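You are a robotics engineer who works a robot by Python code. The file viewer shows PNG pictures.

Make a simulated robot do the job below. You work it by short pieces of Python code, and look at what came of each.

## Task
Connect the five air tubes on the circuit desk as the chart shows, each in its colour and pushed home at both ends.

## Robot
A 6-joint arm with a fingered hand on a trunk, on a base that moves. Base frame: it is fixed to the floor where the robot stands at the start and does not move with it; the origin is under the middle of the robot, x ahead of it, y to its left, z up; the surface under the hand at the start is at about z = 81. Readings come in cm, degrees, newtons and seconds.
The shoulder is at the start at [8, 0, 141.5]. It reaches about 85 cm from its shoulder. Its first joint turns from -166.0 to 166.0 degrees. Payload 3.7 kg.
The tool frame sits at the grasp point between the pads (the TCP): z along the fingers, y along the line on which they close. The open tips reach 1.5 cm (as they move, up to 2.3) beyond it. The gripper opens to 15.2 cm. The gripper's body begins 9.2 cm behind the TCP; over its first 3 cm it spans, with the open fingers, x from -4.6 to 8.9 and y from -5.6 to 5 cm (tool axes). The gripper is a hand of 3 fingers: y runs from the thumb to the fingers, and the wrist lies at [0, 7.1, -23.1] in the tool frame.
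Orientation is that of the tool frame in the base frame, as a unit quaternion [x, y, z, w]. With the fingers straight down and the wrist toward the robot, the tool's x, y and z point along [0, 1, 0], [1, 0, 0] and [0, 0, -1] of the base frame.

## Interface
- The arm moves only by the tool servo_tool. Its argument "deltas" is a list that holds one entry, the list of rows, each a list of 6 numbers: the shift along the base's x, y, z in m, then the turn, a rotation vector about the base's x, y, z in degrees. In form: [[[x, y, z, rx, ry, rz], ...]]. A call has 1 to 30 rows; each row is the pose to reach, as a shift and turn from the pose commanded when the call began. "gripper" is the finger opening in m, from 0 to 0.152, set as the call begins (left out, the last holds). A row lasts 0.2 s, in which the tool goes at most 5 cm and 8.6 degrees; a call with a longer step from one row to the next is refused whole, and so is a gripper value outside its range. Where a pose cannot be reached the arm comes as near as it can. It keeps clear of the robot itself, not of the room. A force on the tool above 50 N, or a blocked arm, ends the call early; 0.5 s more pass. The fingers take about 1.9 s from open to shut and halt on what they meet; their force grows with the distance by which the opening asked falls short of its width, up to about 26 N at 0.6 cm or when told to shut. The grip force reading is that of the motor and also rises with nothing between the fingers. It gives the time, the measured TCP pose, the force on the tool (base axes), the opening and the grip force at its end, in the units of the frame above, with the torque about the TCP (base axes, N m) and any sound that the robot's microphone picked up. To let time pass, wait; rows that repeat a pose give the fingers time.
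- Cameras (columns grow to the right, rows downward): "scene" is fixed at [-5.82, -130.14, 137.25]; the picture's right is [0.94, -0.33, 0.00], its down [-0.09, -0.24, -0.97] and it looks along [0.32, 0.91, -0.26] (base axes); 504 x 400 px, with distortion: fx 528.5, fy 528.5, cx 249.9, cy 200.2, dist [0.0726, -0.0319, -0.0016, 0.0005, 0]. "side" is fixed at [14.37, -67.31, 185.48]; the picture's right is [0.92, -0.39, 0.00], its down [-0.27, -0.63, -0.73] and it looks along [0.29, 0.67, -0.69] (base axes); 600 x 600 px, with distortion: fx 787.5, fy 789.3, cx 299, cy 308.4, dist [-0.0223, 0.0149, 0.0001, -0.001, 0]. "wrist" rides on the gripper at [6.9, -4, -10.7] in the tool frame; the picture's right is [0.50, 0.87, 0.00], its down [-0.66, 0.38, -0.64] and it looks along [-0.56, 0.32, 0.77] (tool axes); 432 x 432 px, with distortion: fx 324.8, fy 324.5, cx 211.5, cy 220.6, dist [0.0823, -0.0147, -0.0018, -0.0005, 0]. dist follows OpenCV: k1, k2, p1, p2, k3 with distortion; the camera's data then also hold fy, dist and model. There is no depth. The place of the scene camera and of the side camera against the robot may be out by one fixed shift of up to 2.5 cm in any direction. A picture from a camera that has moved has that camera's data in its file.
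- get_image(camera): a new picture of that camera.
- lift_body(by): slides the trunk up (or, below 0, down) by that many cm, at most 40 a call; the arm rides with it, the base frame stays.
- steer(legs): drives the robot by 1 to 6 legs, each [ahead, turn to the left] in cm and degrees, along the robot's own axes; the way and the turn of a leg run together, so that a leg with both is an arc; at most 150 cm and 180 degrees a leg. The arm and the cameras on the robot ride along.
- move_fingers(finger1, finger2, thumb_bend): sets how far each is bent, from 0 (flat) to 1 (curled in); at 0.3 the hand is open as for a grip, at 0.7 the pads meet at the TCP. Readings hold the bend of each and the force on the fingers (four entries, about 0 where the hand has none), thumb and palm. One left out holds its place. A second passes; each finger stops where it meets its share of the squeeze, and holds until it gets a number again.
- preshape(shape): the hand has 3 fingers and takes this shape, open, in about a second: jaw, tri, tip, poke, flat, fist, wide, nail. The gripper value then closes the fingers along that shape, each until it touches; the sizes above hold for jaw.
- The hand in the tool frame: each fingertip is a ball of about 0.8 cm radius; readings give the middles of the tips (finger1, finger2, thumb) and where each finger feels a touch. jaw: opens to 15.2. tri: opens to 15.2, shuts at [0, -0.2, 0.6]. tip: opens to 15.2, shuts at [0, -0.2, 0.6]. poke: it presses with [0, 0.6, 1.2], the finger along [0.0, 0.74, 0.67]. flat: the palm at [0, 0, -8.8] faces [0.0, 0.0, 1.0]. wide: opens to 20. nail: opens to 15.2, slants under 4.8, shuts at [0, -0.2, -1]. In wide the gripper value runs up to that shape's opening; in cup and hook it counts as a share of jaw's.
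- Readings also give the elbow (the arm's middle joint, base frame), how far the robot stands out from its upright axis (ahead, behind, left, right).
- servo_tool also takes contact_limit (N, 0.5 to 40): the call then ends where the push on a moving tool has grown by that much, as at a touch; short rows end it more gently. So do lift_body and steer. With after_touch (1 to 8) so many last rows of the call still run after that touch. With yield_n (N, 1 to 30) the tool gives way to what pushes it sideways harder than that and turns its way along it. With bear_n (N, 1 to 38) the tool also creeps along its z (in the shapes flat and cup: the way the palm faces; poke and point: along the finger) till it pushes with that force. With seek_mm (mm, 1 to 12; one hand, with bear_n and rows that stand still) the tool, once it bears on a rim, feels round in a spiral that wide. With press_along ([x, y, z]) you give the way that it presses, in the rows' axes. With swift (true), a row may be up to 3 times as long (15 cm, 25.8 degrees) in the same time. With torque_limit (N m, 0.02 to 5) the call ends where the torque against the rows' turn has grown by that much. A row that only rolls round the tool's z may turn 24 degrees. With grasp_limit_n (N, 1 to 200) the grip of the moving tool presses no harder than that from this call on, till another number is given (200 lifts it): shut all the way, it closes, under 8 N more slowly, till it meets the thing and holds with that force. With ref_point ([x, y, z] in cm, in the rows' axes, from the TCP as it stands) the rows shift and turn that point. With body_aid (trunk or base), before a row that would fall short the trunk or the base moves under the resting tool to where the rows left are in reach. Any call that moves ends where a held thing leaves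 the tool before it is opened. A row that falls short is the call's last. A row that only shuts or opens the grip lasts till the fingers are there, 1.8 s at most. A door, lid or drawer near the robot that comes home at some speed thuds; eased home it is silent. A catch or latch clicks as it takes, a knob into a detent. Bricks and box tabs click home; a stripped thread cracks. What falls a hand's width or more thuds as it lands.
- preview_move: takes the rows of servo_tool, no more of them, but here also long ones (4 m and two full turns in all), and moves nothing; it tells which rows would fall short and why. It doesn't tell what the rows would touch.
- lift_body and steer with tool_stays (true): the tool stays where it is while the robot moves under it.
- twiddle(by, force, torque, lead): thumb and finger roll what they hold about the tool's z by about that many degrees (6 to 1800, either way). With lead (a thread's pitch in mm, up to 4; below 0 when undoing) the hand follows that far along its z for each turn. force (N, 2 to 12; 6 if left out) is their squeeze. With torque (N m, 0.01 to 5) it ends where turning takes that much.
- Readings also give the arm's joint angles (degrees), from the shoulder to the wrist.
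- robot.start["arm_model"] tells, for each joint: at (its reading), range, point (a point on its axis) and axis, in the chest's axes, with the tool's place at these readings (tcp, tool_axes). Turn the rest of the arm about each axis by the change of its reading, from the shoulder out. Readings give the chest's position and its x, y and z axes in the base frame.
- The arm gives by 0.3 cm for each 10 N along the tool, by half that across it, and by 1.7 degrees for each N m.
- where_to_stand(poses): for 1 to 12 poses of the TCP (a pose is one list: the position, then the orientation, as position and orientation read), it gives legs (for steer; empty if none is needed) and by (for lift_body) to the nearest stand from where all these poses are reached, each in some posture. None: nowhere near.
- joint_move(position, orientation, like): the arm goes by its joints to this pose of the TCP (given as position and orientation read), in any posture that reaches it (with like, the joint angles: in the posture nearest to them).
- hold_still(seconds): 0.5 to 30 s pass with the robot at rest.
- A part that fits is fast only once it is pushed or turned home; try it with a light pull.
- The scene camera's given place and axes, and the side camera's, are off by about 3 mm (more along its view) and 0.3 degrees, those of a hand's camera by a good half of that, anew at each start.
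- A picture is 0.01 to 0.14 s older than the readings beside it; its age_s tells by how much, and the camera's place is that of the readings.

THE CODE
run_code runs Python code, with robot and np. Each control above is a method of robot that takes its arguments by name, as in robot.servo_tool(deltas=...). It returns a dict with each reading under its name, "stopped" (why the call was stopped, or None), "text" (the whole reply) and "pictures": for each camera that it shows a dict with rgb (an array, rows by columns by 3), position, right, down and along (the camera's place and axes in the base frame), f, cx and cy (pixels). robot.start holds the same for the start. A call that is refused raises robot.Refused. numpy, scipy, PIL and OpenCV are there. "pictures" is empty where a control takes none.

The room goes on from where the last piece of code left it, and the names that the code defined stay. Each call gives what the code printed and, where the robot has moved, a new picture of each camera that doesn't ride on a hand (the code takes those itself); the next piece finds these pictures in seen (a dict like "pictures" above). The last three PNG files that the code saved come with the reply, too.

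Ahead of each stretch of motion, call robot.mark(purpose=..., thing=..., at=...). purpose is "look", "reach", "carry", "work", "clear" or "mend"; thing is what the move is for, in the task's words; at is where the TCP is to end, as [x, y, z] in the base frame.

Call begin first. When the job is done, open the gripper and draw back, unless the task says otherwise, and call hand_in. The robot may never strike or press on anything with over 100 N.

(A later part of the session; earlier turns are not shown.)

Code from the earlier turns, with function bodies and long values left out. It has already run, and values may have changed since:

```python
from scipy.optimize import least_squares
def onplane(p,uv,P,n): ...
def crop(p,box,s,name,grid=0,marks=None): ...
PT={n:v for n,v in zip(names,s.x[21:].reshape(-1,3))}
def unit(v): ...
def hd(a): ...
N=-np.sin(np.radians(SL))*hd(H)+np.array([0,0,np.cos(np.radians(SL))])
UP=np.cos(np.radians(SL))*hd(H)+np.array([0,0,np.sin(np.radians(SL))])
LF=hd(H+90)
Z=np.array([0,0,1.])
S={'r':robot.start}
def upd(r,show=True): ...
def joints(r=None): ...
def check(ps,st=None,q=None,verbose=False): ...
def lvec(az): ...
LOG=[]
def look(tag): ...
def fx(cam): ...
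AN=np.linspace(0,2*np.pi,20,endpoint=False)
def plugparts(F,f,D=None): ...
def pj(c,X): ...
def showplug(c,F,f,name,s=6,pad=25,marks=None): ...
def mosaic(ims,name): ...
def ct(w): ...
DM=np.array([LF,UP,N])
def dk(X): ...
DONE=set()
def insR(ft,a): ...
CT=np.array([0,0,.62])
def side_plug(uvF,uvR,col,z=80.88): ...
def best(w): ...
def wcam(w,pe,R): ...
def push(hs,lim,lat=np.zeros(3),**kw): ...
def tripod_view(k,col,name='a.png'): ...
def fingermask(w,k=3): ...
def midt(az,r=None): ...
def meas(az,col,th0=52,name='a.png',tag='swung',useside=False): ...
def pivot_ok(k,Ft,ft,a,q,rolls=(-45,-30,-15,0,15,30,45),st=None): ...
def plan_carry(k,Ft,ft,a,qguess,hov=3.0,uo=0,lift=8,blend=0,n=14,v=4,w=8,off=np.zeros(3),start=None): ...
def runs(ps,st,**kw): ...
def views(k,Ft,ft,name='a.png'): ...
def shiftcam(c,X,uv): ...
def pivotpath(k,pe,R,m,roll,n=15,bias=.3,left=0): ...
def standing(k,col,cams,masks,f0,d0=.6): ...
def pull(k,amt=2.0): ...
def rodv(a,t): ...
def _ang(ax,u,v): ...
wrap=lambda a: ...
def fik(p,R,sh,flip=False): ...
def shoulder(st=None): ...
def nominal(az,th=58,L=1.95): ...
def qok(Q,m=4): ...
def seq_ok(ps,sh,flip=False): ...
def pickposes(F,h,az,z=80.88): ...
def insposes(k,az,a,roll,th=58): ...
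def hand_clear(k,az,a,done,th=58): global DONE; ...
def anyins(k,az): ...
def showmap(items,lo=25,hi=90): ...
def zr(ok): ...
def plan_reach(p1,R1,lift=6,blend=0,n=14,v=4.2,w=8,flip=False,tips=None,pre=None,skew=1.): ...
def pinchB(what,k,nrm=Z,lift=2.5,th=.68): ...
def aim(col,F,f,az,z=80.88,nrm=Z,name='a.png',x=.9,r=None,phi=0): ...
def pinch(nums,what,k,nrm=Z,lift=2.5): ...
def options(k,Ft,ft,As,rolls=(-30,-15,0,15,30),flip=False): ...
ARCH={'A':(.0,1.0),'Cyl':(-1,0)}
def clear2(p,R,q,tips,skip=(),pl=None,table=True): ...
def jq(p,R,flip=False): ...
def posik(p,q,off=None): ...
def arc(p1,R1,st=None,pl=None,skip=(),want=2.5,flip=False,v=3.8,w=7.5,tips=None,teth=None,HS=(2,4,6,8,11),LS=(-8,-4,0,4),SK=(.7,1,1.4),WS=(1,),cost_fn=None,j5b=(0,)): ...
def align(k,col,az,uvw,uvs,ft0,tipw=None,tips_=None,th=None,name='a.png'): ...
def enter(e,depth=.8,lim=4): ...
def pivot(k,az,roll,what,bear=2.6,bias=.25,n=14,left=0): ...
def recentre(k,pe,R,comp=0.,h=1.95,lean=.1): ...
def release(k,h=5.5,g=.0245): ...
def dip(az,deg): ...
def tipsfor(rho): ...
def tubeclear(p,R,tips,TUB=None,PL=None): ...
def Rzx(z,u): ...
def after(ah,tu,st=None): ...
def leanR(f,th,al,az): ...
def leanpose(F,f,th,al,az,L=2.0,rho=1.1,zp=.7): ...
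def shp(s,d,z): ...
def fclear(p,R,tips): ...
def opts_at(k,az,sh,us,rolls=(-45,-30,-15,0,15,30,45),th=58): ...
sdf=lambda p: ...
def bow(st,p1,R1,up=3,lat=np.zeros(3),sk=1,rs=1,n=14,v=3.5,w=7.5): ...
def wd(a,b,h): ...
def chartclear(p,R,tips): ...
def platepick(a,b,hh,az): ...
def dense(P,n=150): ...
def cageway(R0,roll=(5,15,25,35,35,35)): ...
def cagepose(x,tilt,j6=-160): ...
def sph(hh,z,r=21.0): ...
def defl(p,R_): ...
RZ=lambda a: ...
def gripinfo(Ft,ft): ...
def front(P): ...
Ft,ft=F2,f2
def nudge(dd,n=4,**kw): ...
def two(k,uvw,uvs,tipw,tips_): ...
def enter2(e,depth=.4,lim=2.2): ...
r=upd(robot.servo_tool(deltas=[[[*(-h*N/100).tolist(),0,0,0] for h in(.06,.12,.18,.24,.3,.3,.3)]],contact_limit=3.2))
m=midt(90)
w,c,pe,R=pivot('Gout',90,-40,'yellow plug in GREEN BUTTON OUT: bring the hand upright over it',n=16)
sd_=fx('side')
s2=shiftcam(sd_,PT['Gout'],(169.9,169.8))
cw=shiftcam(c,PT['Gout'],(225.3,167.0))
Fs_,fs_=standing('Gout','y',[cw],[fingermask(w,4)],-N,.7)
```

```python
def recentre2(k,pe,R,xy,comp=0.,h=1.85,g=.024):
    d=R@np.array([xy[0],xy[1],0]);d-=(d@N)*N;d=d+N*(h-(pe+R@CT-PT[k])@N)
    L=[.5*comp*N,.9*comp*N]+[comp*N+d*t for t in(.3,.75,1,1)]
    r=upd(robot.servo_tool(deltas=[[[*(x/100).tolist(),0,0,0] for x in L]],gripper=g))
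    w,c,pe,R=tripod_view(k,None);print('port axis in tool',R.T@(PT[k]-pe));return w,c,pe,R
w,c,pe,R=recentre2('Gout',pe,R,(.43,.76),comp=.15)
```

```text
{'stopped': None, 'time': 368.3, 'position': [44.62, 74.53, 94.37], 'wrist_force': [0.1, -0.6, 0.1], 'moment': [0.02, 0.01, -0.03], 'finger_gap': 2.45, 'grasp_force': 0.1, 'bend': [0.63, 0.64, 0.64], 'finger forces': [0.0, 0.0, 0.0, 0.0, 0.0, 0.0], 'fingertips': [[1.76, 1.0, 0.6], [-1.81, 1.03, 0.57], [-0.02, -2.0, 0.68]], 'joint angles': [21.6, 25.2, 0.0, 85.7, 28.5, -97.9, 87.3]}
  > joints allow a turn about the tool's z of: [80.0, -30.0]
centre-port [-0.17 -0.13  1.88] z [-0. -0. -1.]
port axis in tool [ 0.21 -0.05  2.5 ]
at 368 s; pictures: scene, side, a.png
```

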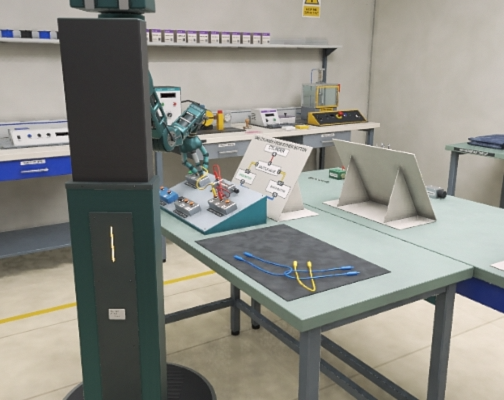

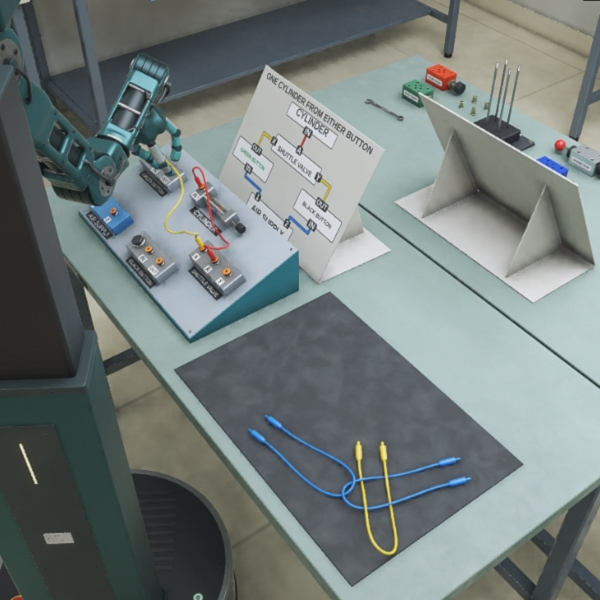

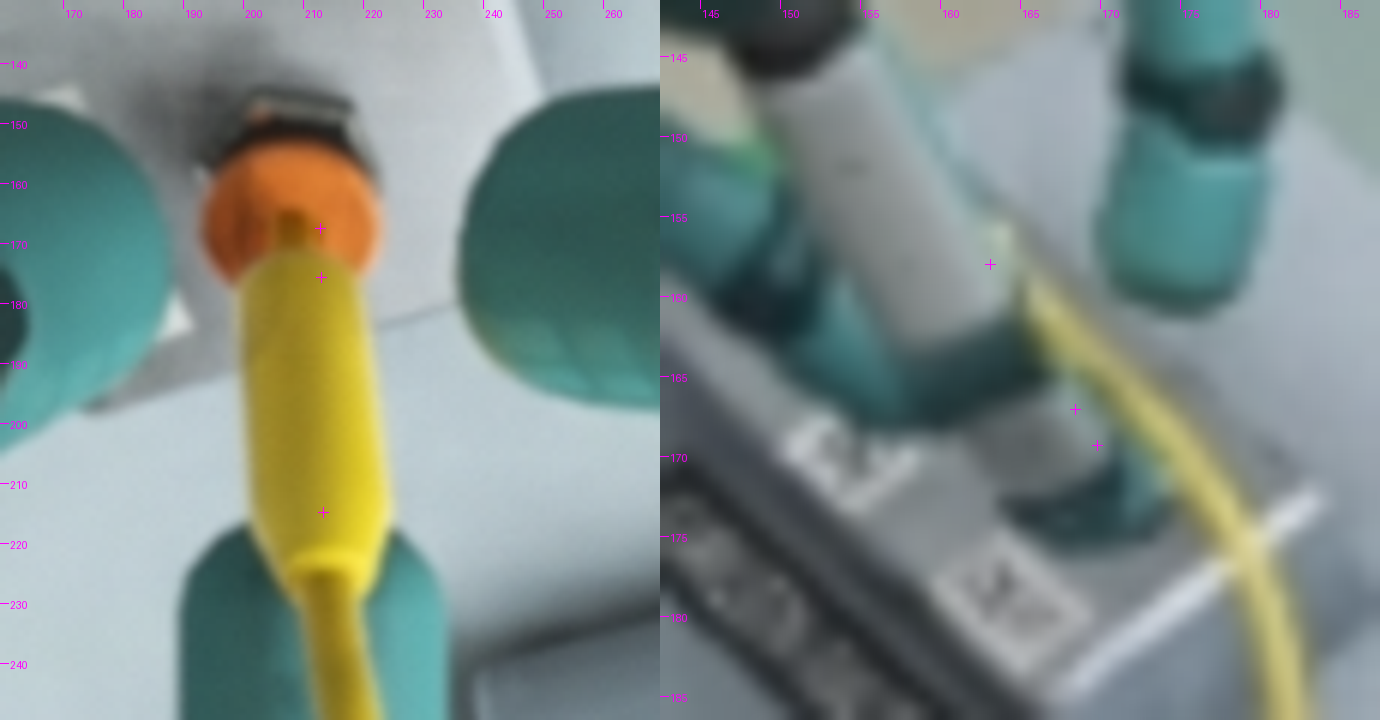

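```python
def centred(k,col,uv):
    cw=shiftcam(c,PT[k],uv);Fs_,fs_=standing(k,col,[cw],[fingermask(w,4)],-N,.65)
    Ft_,ft_=R.T@(Fs_-pe),R.T@fs_;off=R.T@(onplane(c,uv,PT[k],N)-PT[k]);ax=Ft_+ft_*(.62-Ft_[2])/ft_[2]+off
    print('plug axis at the tips',ax,'L',(Ft_[2]-.62));showplug(cw,Fs_,fs_,'b.png',6,20);return ax
ax=centred('Gout','y',(208.0,167.2))
if np.hypot(*ax[:2])<.45:
    r=upd(robot.servo_tool(deltas=[[[0,0,0,0,0,0]]],gripper=0,grasp_limit_n=200))
    w,c,pe,R=tripod_view('Gout',None)
```

```text
gap 0.25 tilt 28.0 lean [-0.46 -0.09]
plug axis at the tips [-0.67  0.42  0.62] L 1.6710361026435323
at 368 s; pictures: b.png
```

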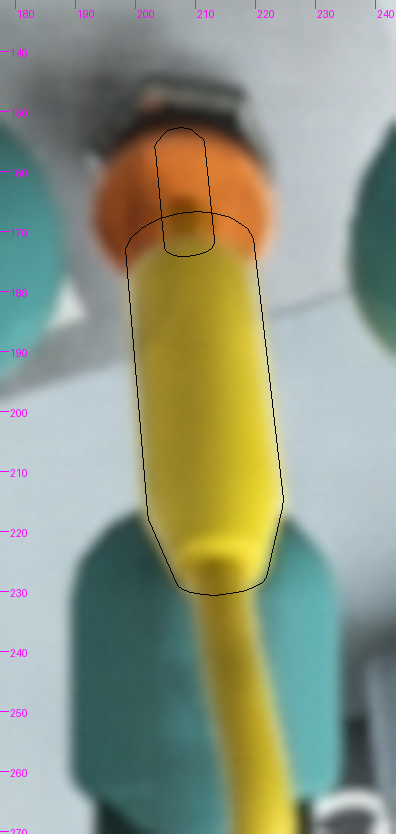

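```python
def centred(k,uvh,yfront,uvtail):
    "lean and gap of a standing plug from the hole, the sleeve's front edge and the tail's end in the wrist picture"
    H_=onplane(c,uvh,PT[k],N)
    def res(x):
        d=unit(N+x[0]*LF+x[1]*UP);F=H_+x[2]*d;ring=plugparts(F,-d)[0][:2*len(AN)]
        return np.r_[pj(c,ring)[:,1].min()-yfront,pj(c,F+2.8*d)[0]-uvtail,(x[2]-.68)/.3]
    x=least_squares(res,[0,0,.68]).x;d=unit(N+x[0]*LF+x[1]*UP);a=R.T@(H_-pe);dt=R.T@d;ax=a+dt*(.62-a[2])/dt[2]
    print('gap %.2f tilt %.1f'%(x[2],np.degrees(np.arccos(d@N))),'axis at tips',ax,'port',a,res(x));return ax
ax=centred('Gout',(208,167.2),171,(213,225.5))
if np.hypot(*ax[:2])<.55:
    r=upd(robot.servo_tool(deltas=[[[0,0,0,0,0,0]]],gripper=0,grasp_limit_n=200))
    w,c,pe,R=tripod_view('Gout',None)
```

```text
gap 0.82 tilt 8.8 axis at tips [-0.07 -0.03  0.62] port [ 0.12 -0.27  2.5 ] [-0.2  -0.    0.08  0.46]
{'stopped': None, 'time': 369.6, 'position': [44.79, 74.56, 94.35], 'wrist_force': [-0.9, 0.1, 0.9], 'moment': [0.02, 0.03, 0.01], 'finger_gap': 0.36, 'grasp_force': 26.3, 'bend': [0.68, 0.7, 0.69], 'finger forces': [23.2, 22.2, 0.1, 0.0, 24.1, 0.0], 'fingertips': [[0.99, 0.58, 0.61], [-0.74, 0.48, 0.61], [-0.03, -0.88, 0.63]], 'joint angles': [21.6, 25.2, 0.0, 85.6, 28.6, -97.9, 87.3]}
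  > mean force: [-0.1, -0.38, 0.09]
  > touch: [[0.5, 0.29, 0.55], [-0.32, 0.3, 0.56], [0.02, -0.36, 0.6]]
  > joints allow a turn about the tool's z of: [80.0, -30.0]
centre-port [-0.15 -0.07  1.73] z [-0. -0. -1.]
at 370 s; pictures: scene, side, a.png
```

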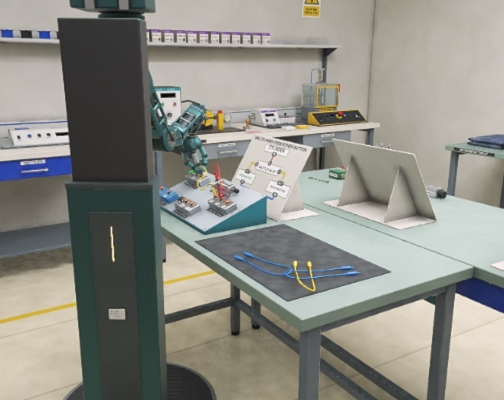

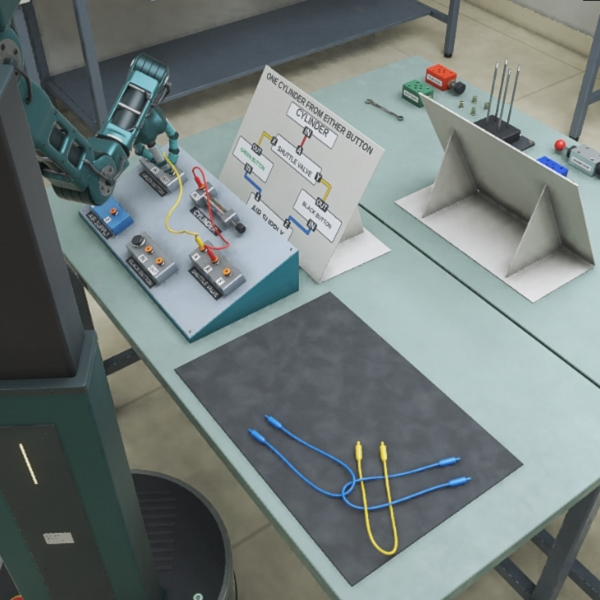

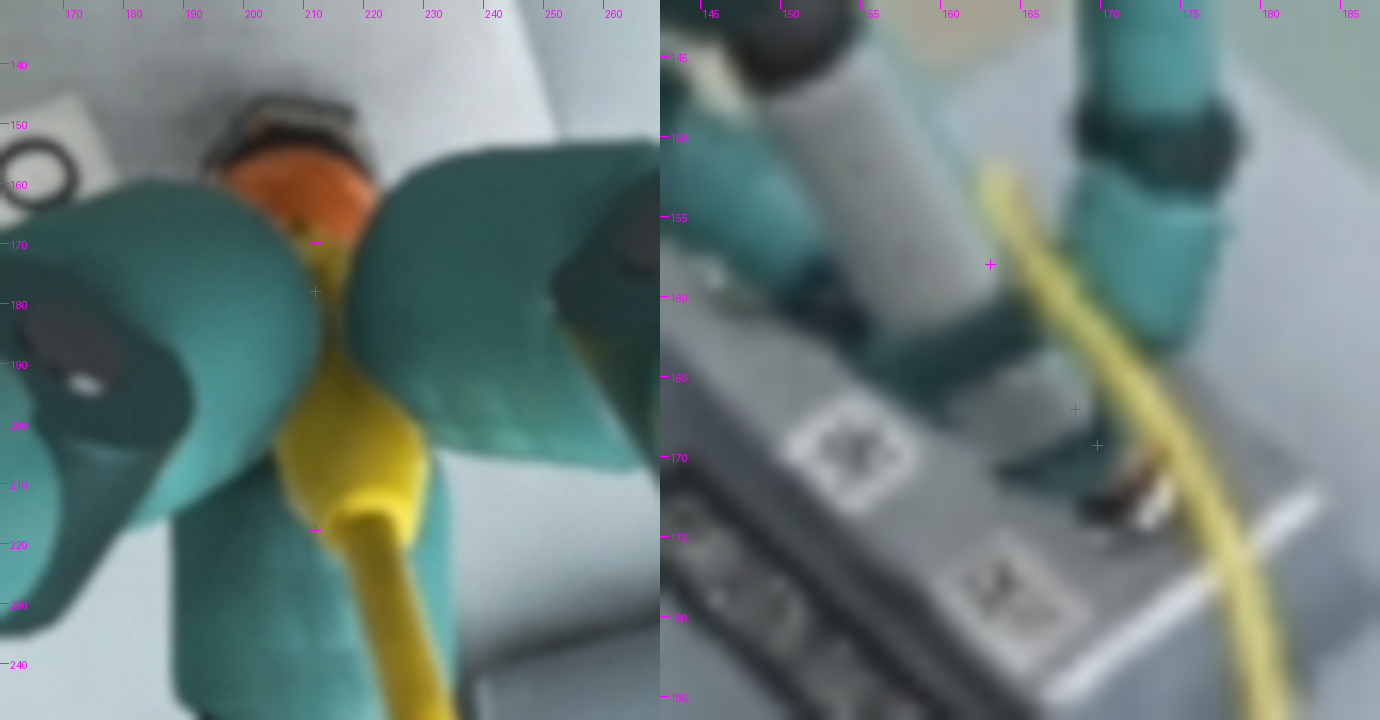

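```python
robot.mark(purpose='work',thing='press the yellow plug home in GREEN BUTTON OUT',at=(pe-.7*N).tolist())
lat=R@(-.24*lvec(60));lat-=(lat@N)*N
r=push([-.05,-.3,-.7,-1.1,-1.5,-1.8,-2.0,-2.0],26,lat);print(np.array(r['wrist_force'])@DM.T)
w,c,pe,R=tripod_view('Gout',None)
```

```text
{'stopped': None, 'time': 371.4, 'position': [44.82, 74.73, 93.42], 'wrist_force': [-6.3, -3.3, 18.9], 'moment': [-0.01, -0.08, 0.0], 'finger_gap': 0.41, 'grasp_force': 26.3, 'bend': [0.69, 0.7, 0.69], 'finger forces': [28.5, 28.4, 0.1, 0.0, 29.5, 0.0], 'fingertips': [[0.99, 0.58, 0.61], [-0.76, 0.37, 0.52], [0.05, -0.86, 0.56]], 'joint angles': [21.6, 25.3, 0.0, 82.9, 28.4, -95.2, 85.8]}
  > touch: [[0.62, 0.34, 0.46], [-0.27, 0.31, 0.48], [-0.08, -0.25, 0.62]]
  > joints allow a turn about the tool's z of: [80.0, -40.0]
  > heard: snap
[-1.8  -0.   20.11]
centre-port [-0.05 -0.24  0.87] z [ 0.    0.01 -1.  ]
at 371 s; pictures: scene, side, a.png
```

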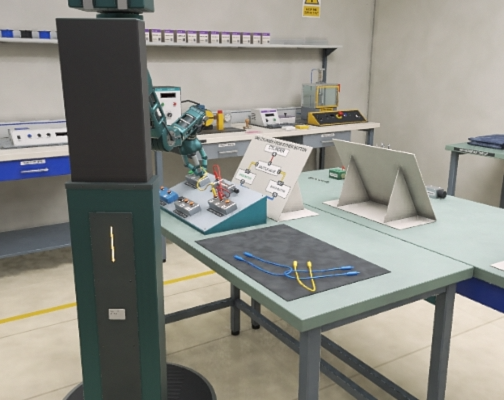

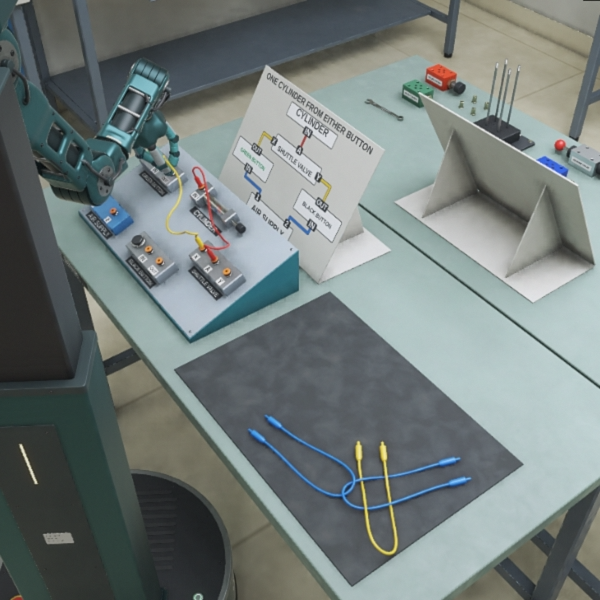

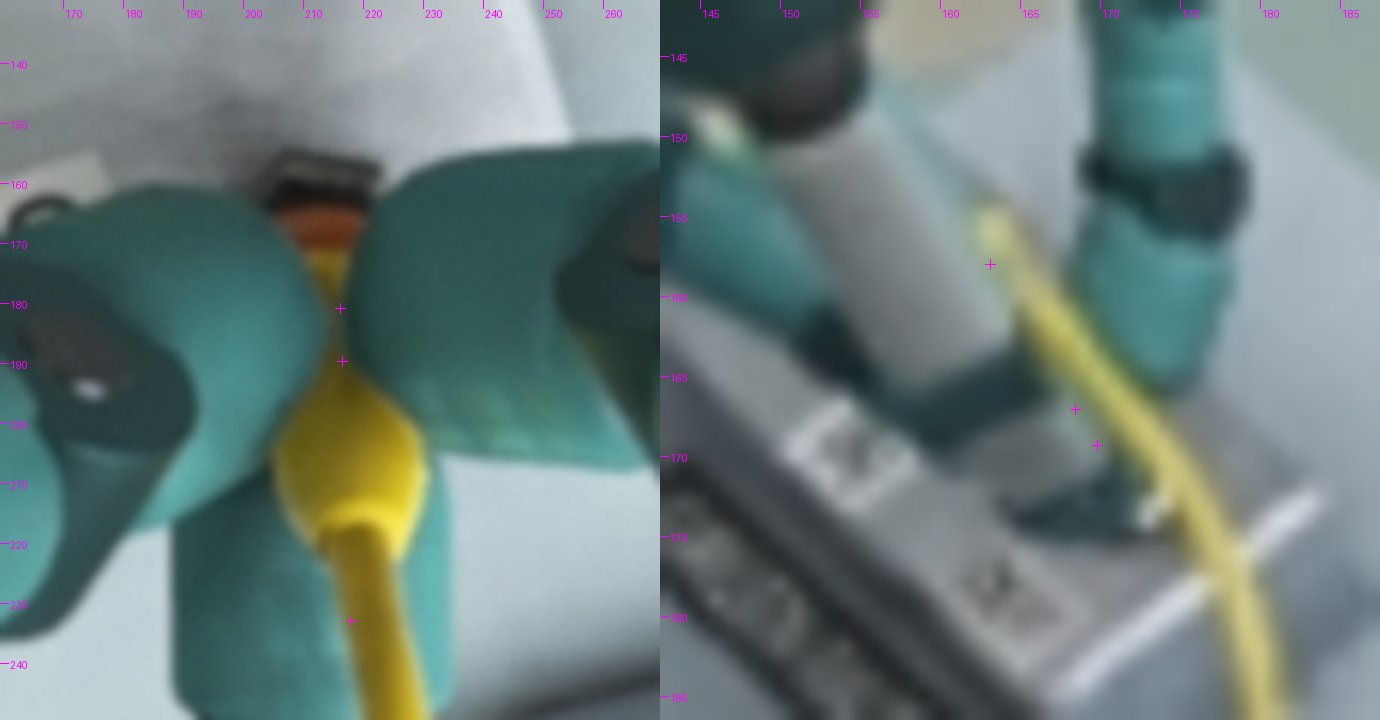

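```python
r=pull('Gout',1.45)
```

```text
{'stopped': None, 'time': 372.7, 'position': [44.92, 74.58, 93.76], 'wrist_force': [0.6, 2.2, 0.1], 'moment': [0.0, -0.03, 0.01], 'finger_gap': 0.37, 'grasp_force': 25.5, 'bend': [0.68, 0.7, 0.69], 'finger forces': [26.4, 24.8, 0.1, 0.0, 26.4, 0.0], 'fingertips': [[0.99, 0.58, 0.61], [-0.74, 0.32, 0.58], [0.02, -0.82, 0.65]], 'joint angles': [21.6, 25.0, 0.0, 84.5, 28.4, -96.7, 86.7]}
  > mean force: [-0.06, 1.66, 0.19]
  > touch: [[0.63, 0.26, 0.62], [-0.29, 0.21, 0.62], [0.07, -0.38, 0.65]]
  > joints allow a turn about the tool's z of: [80.0, -30.0]
[ 2.01  1.05 -0.28] travel 0.29771074092339544
at 373 s; pictures: scene, side
```

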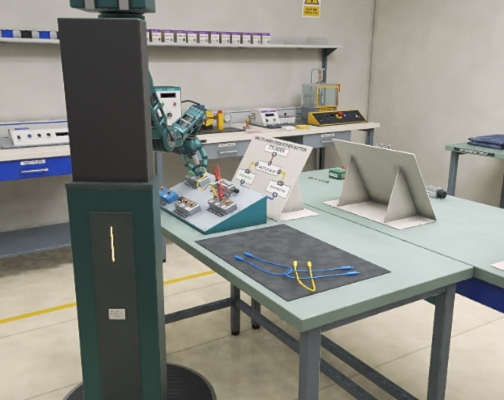

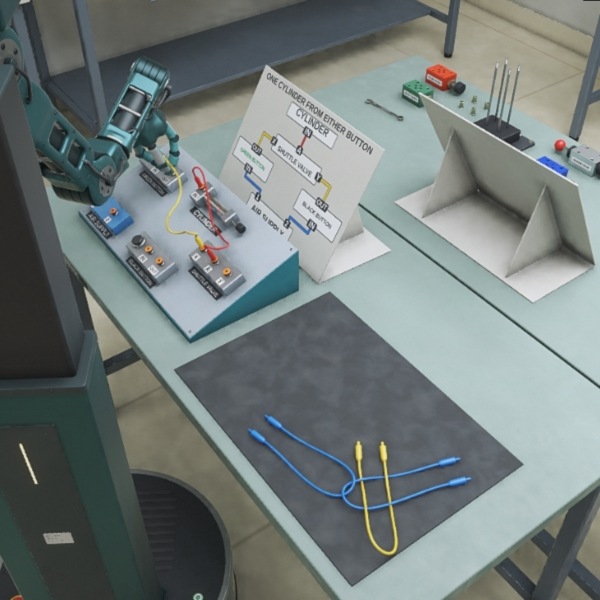

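```python
r=upd(robot.servo_tool(deltas=[[[*(h*N/100).tolist(),0,0,0] for h in(.2,.42,.42,.42)]]));print(np.array(r['wrist_force'])@DM.T)
if np.array(r['wrist_force'])@N<-2.5:
    r=release('Gout',5.5);DONE.add('Gout');ARCH['Gout']=(-.7,-.5)
    w=look('Gout done');sd_=fx('side');pe,R=best(w);c=wcam(w,pe,R)
    mosaic([crop(w,(130,60,290,220),5,None,10),crop(sd_,(140,135,240,260),7,None,10)],'a.png')
```

```text
{'stopped': None, 'time': 373.6, 'position': [44.92, 74.64, 93.71], 'wrist_force': [2.0, 1.8, -3.3], 'moment': [-0.03, -0.01, 0.01], 'finger_gap': 0.37, 'grasp_force': 26.1, 'bend': [0.68, 0.7, 0.69], 'finger forces': [24.9, 23.9, 0.0, 0.0, 24.8, 0.1], 'fingertips': [[0.99, 0.58, 0.61], [-0.74, 0.32, 0.58], [0.02, -0.82, 0.65]], 'joint angles': [21.6, 25.0, 0.0, 84.9, 28.5, -97.0, 86.9]}
  > mean force: [2.15, 1.73, -3.37]
  > touch: [[0.61, 0.35, 0.55], [-0.3, 0.31, 0.61], [0.01, -0.39, 0.56]]
  > joints allow a turn about the tool's z of: [80.0, -30.0]
[ 1.3   1.08 -3.91]
{'stopped': None, 'time': 375.4, 'position': [43.01, 74.17, 99.18], 'wrist_force': [-1.2, 0.3, -0.1], 'moment': [0.01, -0.02, 0.01], 'finger_gap': 2.43, 'grasp_force': 0.1, 'bend': [0.64, 0.64, 0.64], 'finger forces': [0.2, 0.1, 0.1, 0.0, 0.0, 0.1], 'fingertips': [[1.78, 0.98, 0.63], [-1.81, 1.03, 0.62], [0.02, -2.12, 0.58]], 'joint angles': [20.1, 25.2, 0.0, 96.5, 29.4, -106.5, 93.8]}
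  > joints allow a turn about the tool's z of: [80.0, -10.0]
at 376 s; pictures: scene, side, a.png
```

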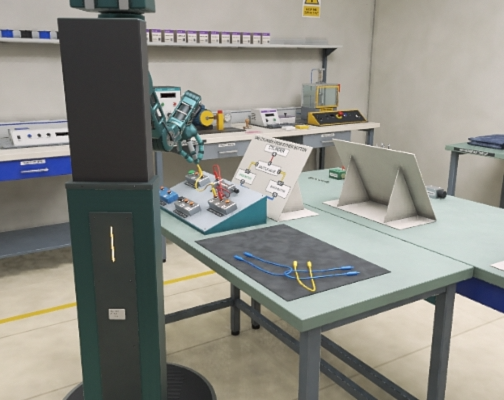

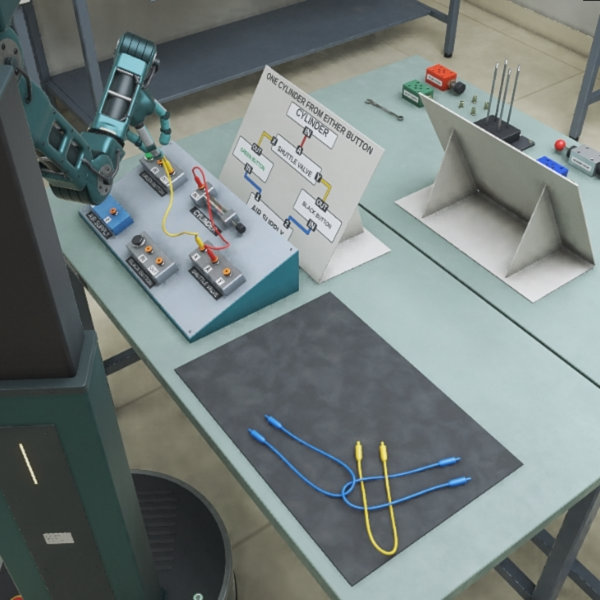

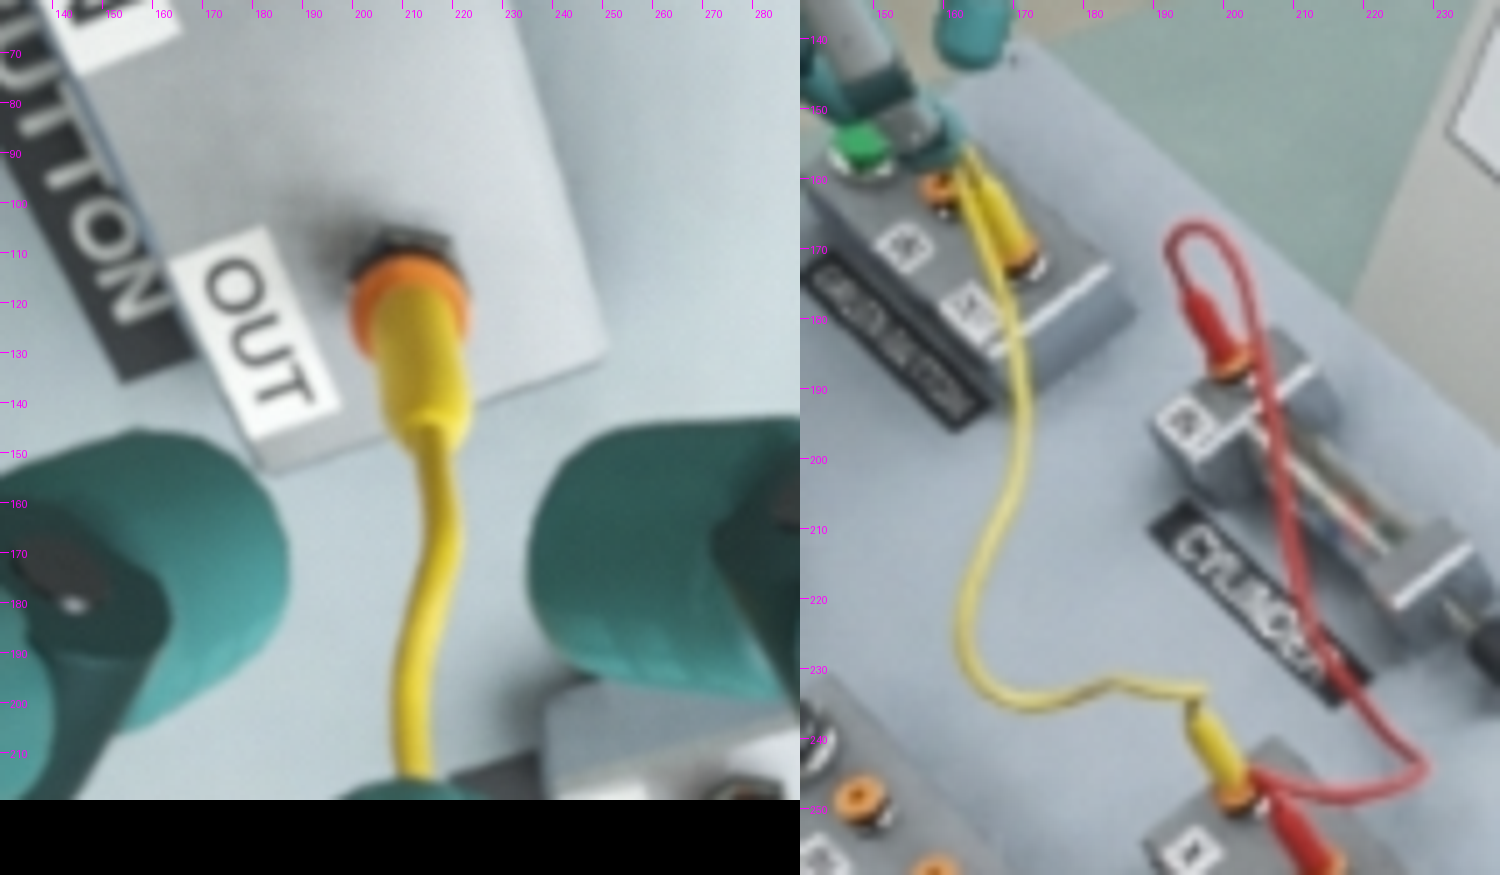

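```python
sd_=fx('side')
B1a=side_plug((267.5,417.5),(278,425),'b');B1b=side_plug((251.5,431),(262,440),'b')
for F,f in (B1a,B1b): print(dk(F)[0].round(1),'from edge %.1f'%(-sdf(F)[1]))
print(S['r']['text'].split('trunk travel')[1][:40])
def shat(ah,zz):
    b,sh=after(ah,0);sh[2]=zz;return sh
def strip(a,de): p=wd(a,-13.4,-3.8);p=p+hd(13)*(de+sdf(p)[1]);p[2]=80.58;return p
for ah in (0,-6,-12,-18,-24):
  for zz in (136,141.5,146):
    sh=shat(ah,zz);o=[]
    for F,f in (B1a,B1b):
        hh=np.degrees(np.arctan2(f[1],f[0]));Q=[fik(p,R_,sh)[0] for p,R_ in [(x[0]-2.6*Z,x[1]) if i==0 else x for i,x in enumerate(pickposes(F,hh,90))]];o.append((Q[1][2].round(),Q[0][4].round(),Q[1][5].round()))
    tw=[]
    for a in (4,22):
        P=strip(a,4.5);Q=[fik(p,R_,sh)[0] for p,R_ in pickposes(P,-77,90,80.58)];tw.append((Q[1][1].round(),Q[1][2].round(),Q[0][4].round(),Q[1][5].round()))
    print(ah,zz,np.round(sdf(sh)),'B1 pick',np.array(o).tolist(),'twin',np.array(tw).tolist())
```

```text
F [43.05 11.75 80.88] f [-39.2   92.     0.01] head 113.1 rms 0.7 {}
F [39.44 10.11 80.88] f [-37.73  92.61   0.01] head 112.2 rms 0.7 {}
[-28.  -12.3  -4.8] from edge 10.4
[-28.8 -15.9  -3.4] from edge 6.5
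 left (down, up): [-77.0, 7.0]
robot x, 
0 136 [73. 13.] B1 pick [[59.0, -133.0, 29.0], [64.0, -137.0, 25.0]] twin [[-16.0, 119.0, -128.0, -75.0], [6.0, 96.0, -145.0, -47.0]]
0 141.5 [73. 13.] B1 pick [[39.0, -120.0, 23.0], [47.0, -124.0, 20.0]] twin [[-16.0, 107.0, -119.0, -66.0], [6.0, 84.0, -135.0, -40.0]]
0 146 [73. 13.] B1 pick [[nan, -102.0, nan], [nan, -110.0, nan]] twin [[-14.0, 95.0, -112.0, -60.0], [8.0, 71.0, -126.0, -35.0]]
-6 136 [68. 16.] B1 pick [[67.0, -134.0, 39.0], [73.0, -137.0, 35.0]] twin [[-6.0, 110.0, -133.0, -71.0], [16.0, 82.0, -141.0, -44.0]]
-6 141.5 [68. 16.] B1 pick [[51.0, -122.0, 32.0], [58.0, -126.0, 29.0]] twin [[-6.0, 98.0, -124.0, -62.0], [17.0, 68.0, -131.0, -38.0]]
-6 146 [68. 16.] B1 pick [[23.0, -109.0, 25.0], [39.0, -114.0, 24.0]] twin [[-5.0, 87.0, -116.0, -56.0], [21.0, 53.0, -122.0, -32.0]]
-12 136 [63. 20.] B1 pick [[72.0, -131.0, 48.0], [79.0, -135.0, 46.0]] twin [[3.0, 100.0, -134.0, -67.0], [28.0, 63.0, -135.0, -41.0]]
-12 141.5 [63. 20.] B1 pick [[57.0, -121.0, 41.0], [65.0, -125.0, 39.0]] twin [[3.0, 88.0, -125.0, -58.0], [32.0, 44.0, -125.0, -34.0]]
-12 146 [63. 20.] B1 pick [[37.0, -110.0, 34.0], [49.0, -115.0, 33.0]] twin [[5.0, 76.0, -118.0, -52.0], [nan, nan, -113.0, nan]]
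-18 136 [58. 23.] B1 pick [[74.0, -127.0, 57.0], [82.0, -132.0, 56.0]] twin [[13.0, 87.0, -133.0, -62.0], [47.0, 27.0, -125.0, -33.0]]
-18 141.5 [58. 23.] B1 pick [[59.0, -117.0, 49.0], [68.0, -122.0, 48.0]] twin [[14.0, 74.0, -124.0, -54.0], [nan, nan, -107.0, nan]]
-18 146 [58. 23.] B1 pick [[40.0, -107.0, 42.0], [53.0, -112.0, 42.0]] twin [[16.0, 60.0, -116.0, -47.0], [nan, nan, nan, nan]]
-24 136 [53. 26.] B1 pick [[73.0, -122.0, 64.0], [82.0, -126.0, 64.0]] twin [[24.0, 71.0, -130.0, -56.0], [nan, nan, nan, nan]]
-24 141.5 [53. 26.] B1 pick [[58.0, -113.0, 56.0], [69.0, -117.0, 56.0]] twin [[26.0, 55.0, -121.0, -48.0], [nan, nan, nan, nan]]
-24 146 [53. 26.] B1 pick [[39.0, -103.0, 48.0], [54.0, -108.0, 49.0]] twin [[32.0, 32.0, -111.0, -40.0], [nan, nan, nan, nan]]
at 376 s; pictures: none, as the robot has not moved
```

```python
def insopts(k,sh,us,rolls=(-45,-30,-15,0,15,30),F0=np.array([.85,-.95,1.65]),f0=unit([.21,-.83,.52]),flip=False):
    out=[]
    for a in us:
        R_=insR(f0,a);p=PT[k]+.65*N-R_@F0;m=F0-1.85*f0;pv=[]
        for ro in rolls:
            ok,Qs=seq_ok([(p+2*N,R_),(p,R_)]+pivotpath(k,p,R_,m,ro,n=6),sh[None],flip)
            if ok[0]: pv.append(ro);q=Qs[1][0]
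        if pv: out.append('u%d j3=%d j6=%d r%s c%.1f'%(a,q[2],q[5],(pv[0],pv[-1]),min(clear2(p,R_,np.r_[joints()[:3],q[3:]],S['r']['fingertips'] and [[1.4,.8,.8],[-.7,.4,.5],[0,-.95,.7]],[k],table=False)[0],9)))
    return out
for ah in (0,-8,-16,-24):
  for zz in (136,141.5,146):
    sh=shat(ah,zz);print(ah,zz)
    for k in ('S1','Gin','S2','Bin','Bout','Y'):
        o=insopts(k,sh,(105,120,135,150,165,180,195,210));print('    ',k,o[:4])
```

```text
0 136
     S1 ['u150 j3=36 j6=111 r(-45, -15) c1.0', 'u165 j3=56 j6=93 r(-45, -30) c1.0', 'u180 j3=70 j6=76 r(-45, -45) c0.9']
     Gin ['u135 j3=29 j6=108 r(-45, -15) c1.3', 'u150 j3=54 j6=88 r(-45, -30) c1.4', 'u165 j3=69 j6=71 r(-45, -45) c1.1']
     S2 ['u105 j3=37 j6=142 r(-45, 30) c0.8', 'u120 j3=47 j6=129 r(-45, 15) c0.8', 'u135 j3=57 j6=116 r(-45, 0) c0.9', 'u150 j3=68 j6=102 r(-45, -30) c1.0']
     Bin []
     Bout ['u150 j3=109 j6=92 r(-45, -45) c1.0']
     Y []
0 141.5
     S1 ['u165 j3=28 j6=105 r(-45, 0) c1.0', 'u180 j3=52 j6=86 r(-45, -15) c0.9', 'u195 j3=67 j6=68 r(-45, -30) c0.8', 'u210 j3=78 j6=49 r(-45, -45) c0.8']
     Gin ['u150 j3=30 j6=99 r(-45, 0) c1.4', 'u165 j3=54 j6=79 r(-45, -15) c1.1', 'u180 j3=68 j6=61 r(-45, -30) c0.5', 'u195 j3=79 j6=42 r(-45, -45) c-0.3']
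     S2 ['u135 j3=33 j6=125 r(-45, 15) c0.9', 'u150 j3=49 j6=110 r(-45, 0) c1.0', 'u165 j3=62 j6=96 r(-45, -15) c1.0', 'u180 j3=73 j6=81 r(-45, -30) c1.0']
     Bin ['u105 j3=78 j6=131 r(-45, 15) c-0.3', 'u120 j3=81 j6=121 r(-45, 0) c0.6', 'u135 j3=85 j6=111 r(-45, -15) c0.8', 'u150 j3=90 j6=101 r(-45, -30) c1.0']
     Bout ['u105 j3=87 j6=126 r(-45, 15) c0.8', 'u120 j3=90 j6=117 r(-45, 0) c0.8', 'u135 j3=93 j6=108 r(-45, -15) c0.9', 'u150 j3=96 j6=99 r(-45, -30) c1.0']
     Y ['u105 j3=102 j6=97 r(-45, -30) c-1.7', 'u120 j3=106 j6=87 r(-45, -45) c-1.3', 'u210 j3=109 j6=-90 r(30, 30) c0.9']
0 146
     S1 ['u195 j3=49 j6=77 r(-45, 15) c0.8', 'u210 j3=64 j6=57 r(-45, 0) c0.8']
     Gin ['u165 j3=32 j6=90 r(-45, 30) c1.1', 'u180 j3=54 j6=69 r(-45, 30) c0.5', 'u195 j3=67 j6=49 r(-45, 30) c-0.3', 'u210 j3=75 j6=28 r(-45, 30) c-0.8']
     S2 ['u165 j3=42 j6=105 r(-45, 0) c1.0', 'u180 j3=57 j6=89 r(-45, -15) c1.0', 'u195 j3=69 j6=72 r(-45, -30) c0.8', 'u210 j3=78 j6=54 r(-45, -45) c0.8']
     Bin ['u105 j3=65 j6=135 r(-45, 30) c-0.3', 'u120 j3=68 j6=126 r(-45, 15) c0.6', 'u135 j3=72 j6=117 r(-45, 0) c0.8', 'u150 j3=77 j6=107 r(-45, -15) c1.0']
     Bout ['u105 j3=75 j6=131 r(-45, 30) c0.8', 'u120 j3=78 j6=122 r(-45, 15) c0.8', 'u135 j3=81 j6=114 r(-45, 0) c0.9', 'u150 j3=84 j6=105 r(-45, -15) c1.0']
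     Y ['u105 j3=92 j6=101 r(-45, -15) c-1.7', 'u120 j3=95 j6=91 r(-45, -30) c-1.3', 'u135 j3=97 j6=80 r(-45, -45) c-1.0', 'u195 j3=99 j6=-67 r(30, 30) c0.9']
-8 136
     S1 ['u180 j3=41 j6=81 r(-45, 0) c0.9', 'u195 j3=61 j6=60 r(-45, -30) c0.8', 'u210 j3=75 j6=40 r(-45, -45) c0.8']
     Gin ['u165 j3=26 j6=83 r(-45, -15) c1.1', 'u180 j3=54 j6=59 r(-45, -30) c0.5', 'u195 j3=69 j6=39 r(-45, -45) c-0.3']
     S2 ['u150 j3=33 j6=108 r(-45, -15) c1.0', 'u165 j3=55 j6=89 r(-45, -30) c1.0', 'u180 j3=69 j6=72 r(-45, -45) c1.0']
     Bin ['u105 j3=69 j6=127 r(-45, 15) c-0.3', 'u120 j3=75 j6=116 r(-45, 0) c0.6', 'u135 j3=81 j6=103 r(-45, -15) c0.8', 'u150 j3=89 j6=91 r(-45, -45) c1.0']
     Bout ['u135 j3=91 j6=100 r(-45, -30) c0.9', 'u150 j3=97 j6=88 r(-45, -45) c1.0']
     Y ['u105 j3=99 j6=98 r(-45, -45) c-1.7']
-8 141.5
     S1 ['u195 j3=39 j6=72 r(-45, -30) c0.8', 'u210 j3=58 j6=49 r(-45, -45) c0.8']
     Gin []
     S2 ['u165 j3=24 j6=103 r(-45, 0) c1.0', 'u180 j3=51 j6=81 r(-45, -15) c1.0', 'u195 j3=66 j6=63 r(-45, -30) c0.8', 'u210 j3=77 j6=43 r(-45, -45) c0.8']
     Bin ['u105 j3=53 j6=133 r(-45, 30) c-0.3', 'u120 j3=59 j6=122 r(-45, 15) c0.6', 'u135 j3=67 j6=110 r(-45, 0) c0.8', 'u150 j3=74 j6=98 r(-45, -15) c1.0']
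     Bout ['u105 j3=67 j6=128 r(-45, 15) c0.8', 'u120 j3=72 j6=117 r(-45, 0) c0.8', 'u135 j3=78 j6=106 r(-45, -15) c0.9', 'u150 j3=84 j6=95 r(-45, -30) c1.0']
     Y ['u105 j3=88 j6=103 r(-45, -15) c-1.7', 'u120 j3=93 j6=92 r(-45, -30) c-1.3', 'u135 j3=98 j6=80 r(-45, -45) c-1.0']
-8 146
     S1 []
     Gin []
     S2 ['u195 j3=48 j6=73 r(-45, 30) c0.8', 'u210 j3=62 j6=52 r(-45, 30) c0.8']
     Bin ['u105 j3=29 j6=140 r(-45, 30) c-0.3', 'u120 j3=40 j6=129 r(-45, 30) c0.6', 'u135 j3=50 j6=117 r(-45, 15) c0.8', 'u150 j3=59 j6=105 r(-45, 0) c1.0']
     Bout ['u105 j3=52 j6=133 r(-45, 30) c0.8', 'u120 j3=57 j6=123 r(-45, 30) c0.8', 'u135 j3=64 j6=112 r(-45, 15) c0.9', 'u150 j3=70 j6=101 r(-45, 0) c1.0']
     Y ['u105 j3=77 j6=108 r(-45, 0) c-1.7', 'u120 j3=82 j6=97 r(-45, -15) c-1.3', 'u135 j3=86 j6=85 r(-45, -30) c-1.0', 'u150 j3=90 j6=72 r(-45, -45) c-0.5']
-16 136
     S1 []
     Gin []
     S2 ['u180 j3=37 j6=78 r(-45, 0) c1.0', 'u195 j3=59 j6=56 r(-45, -15) c0.8', 'u210 j3=72 j6=36 r(-45, -30) c0.8']
     Bin ['u105 j3=24 j6=135 r(-45, 15) c-0.3', 'u120 j3=43 j6=121 r(-45, 0) c0.6', 'u135 j3=57 j6=106 r(-45, -15) c0.8', 'u150 j3=69 j6=92 r(-45, -30) c1.0']
     Bout ['u105 j3=53 j6=127 r(-45, 15) c0.8', 'u120 j3=62 j6=114 r(-45, 0) c0.8', 'u135 j3=71 j6=101 r(-45, -15) c0.9', 'u150 j3=80 j6=87 r(-45, -30) c1.0']
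     Y ['u105 j3=80 j6=104 r(-45, -15) c-1.7', 'u120 j3=87 j6=91 r(-45, -30) c-1.3', 'u135 j3=95 j6=77 r(-45, -45) c-1.0']
-16 141.5
     S1 []
     Gin []
     S2 ['u195 j3=34 j6=69 r(-45, -45) c0.8']
     Bin ['u135 j3=32 j6=116 r(-45, 15) c0.8', 'u150 j3=50 j6=100 r(-45, 0) c1.0', 'u165 j3=63 j6=85 r(-45, -15) c1.0', 'u180 j3=74 j6=69 r(-45, -30) c0.9']
     Bout ['u105 j3=27 j6=135 r(-45, 30) c0.8', 'u120 j3=43 j6=122 r(-45, 15) c0.8', 'u135 j3=55 j6=109 r(-45, 0) c0.9', 'u150 j3=65 j6=95 r(-45, -15) c1.0']
     Y ['u105 j3=67 j6=109 r(-45, 0) c-1.7', 'u120 j3=75 j6=97 r(-45, -15) c-1.3', 'u135 j3=82 j6=84 r(-45, -30) c-1.0', 'u150 j3=89 j6=70 r(-45, -45) c-0.5']
-16 146
     S1 []
     Gin []
     S2 []
     Bin ['u165 j3=44 j6=94 r(-45, 15) c1.0', 'u180 j3=58 j6=77 r(-45, 0) c0.9', 'u195 j3=69 j6=59 r(-45, -15) c0.8', 'u210 j3=76 j6=37 r(-45, -30) c0.8']
     Bout ['u135 j3=30 j6=118 r(-45, 30) c0.9', 'u150 j3=47 j6=103 r(-45, 15) c1.0', 'u165 j3=59 j6=88 r(-45, 0) c1.0', 'u180 j3=69 j6=73 r(-45, -15) c1.0']
     Y ['u105 j3=53 j6=114 r(-45, 15) c-1.7', 'u120 j3=62 j6=102 r(-45, 0) c-1.3', 'u135 j3=70 j6=90 r(-45, -15) c-1.0', 'u150 j3=77 j6=76 r(-45, -30) c-0.5']
-24 136
     S1 []
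     Gin []
     S2 []
     Bin ['u150 j3=31 j6=100 r(-45, 0) c1.0', 'u165 j3=54 j6=80 r(-45, -15) c1.0', 'u180 j3=69 j6=62 r(-45, -30) c0.9', 'u195 j3=80 j6=43 r(-45, -45) c0.8']
     Bout ['u135 j3=37 j6=108 r(-45, 0) c0.9', 'u150 j3=55 j6=91 r(-45, -15) c1.0', 'u165 j3=69 j6=75 r(-45, -30) c1.0', 'u180 j3=80 j6=58 r(-45, -45) c1.0']
     Y ['u105 j3=51 j6=112 r(-45, 0) c-1.7', 'u120 j3=64 j6=97 r(-45, -15) c-1.3', 'u135 j3=75 j6=83 r(-45, -30) c-1.0', 'u150 j3=84 j6=67 r(-45, -45) c-0.5']
-24 141.5
     S1 []
     Gin []
     S2 []
     Bin ['u165 j3=22 j6=95 r(-45, 30) c1.0', 'u180 j3=50 j6=72 r(-45, 30) c0.9', 'u195 j3=64 j6=52 r(-45, 30) c0.8', 'u210 j3=73 j6=31 r(-45, 30) c0.8']
     Bout ['u150 j3=28 j6=103 r(-45, 15) c1.0', 'u165 j3=51 j6=84 r(-45, 0) c1.0', 'u180 j3=64 j6=66 r(-45, -15) c1.0', 'u195 j3=74 j6=47 r(-45, -30) c0.8']
     Y ['u105 j3=24 j6=120 r(-45, 15) c-1.7', 'u120 j3=47 j6=105 r(-45, 0) c-1.3', 'u135 j3=60 j6=90 r(-45, -15) c-1.0', 'u150 j3=71 j6=75 r(-45, -30) c-0.5']
-24 146
     S1 []
     Gin []
     S2 []
     Bin ['u195 j3=45 j6=63 r(-45, -30) c0.8', 'u210 j3=58 j6=40 r(-45, -45) c0.8']
     Bout ['u180 j3=46 j6=77 r(-45, 30) c1.0', 'u195 j3=59 j6=56 r(-45, 30) c0.8', 'u210 j3=68 j6=34 r(-45, 30) c0.8']
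     Y ['u135 j3=42 j6=98 r(-45, 30) c-1.0', 'u150 j3=56 j6=82 r(-45, 15) c-0.5', 'u165 j3=66 j6=65 r(-45, 0) c-0.0', 'u180 j3=74 j6=46 r(-45, -15) c0.7']
at 376 s; pictures: none, as the robot has not moved
```

```python
import inspect
from PIL import Image
ps_=robot.get_image(camera='side'); 
print(ps_.keys())
```

```text
dict_keys(['stopped', 'text', 'taken', 'pictures'])
at 376 s; pictures: none, as the robot has not moved
```

```python
sd_=fx('side');sc_=fx('scene')
Image.fromarray(sd_['rgb']).resize((1200,1200),Image.LANCZOS).save('a.png')
Image.fromarray(sc_['rgb']).resize((1260,1000),Image.LANCZOS).save('b.png')
```

```text
at 376 s; pictures: a.png, b.png
```

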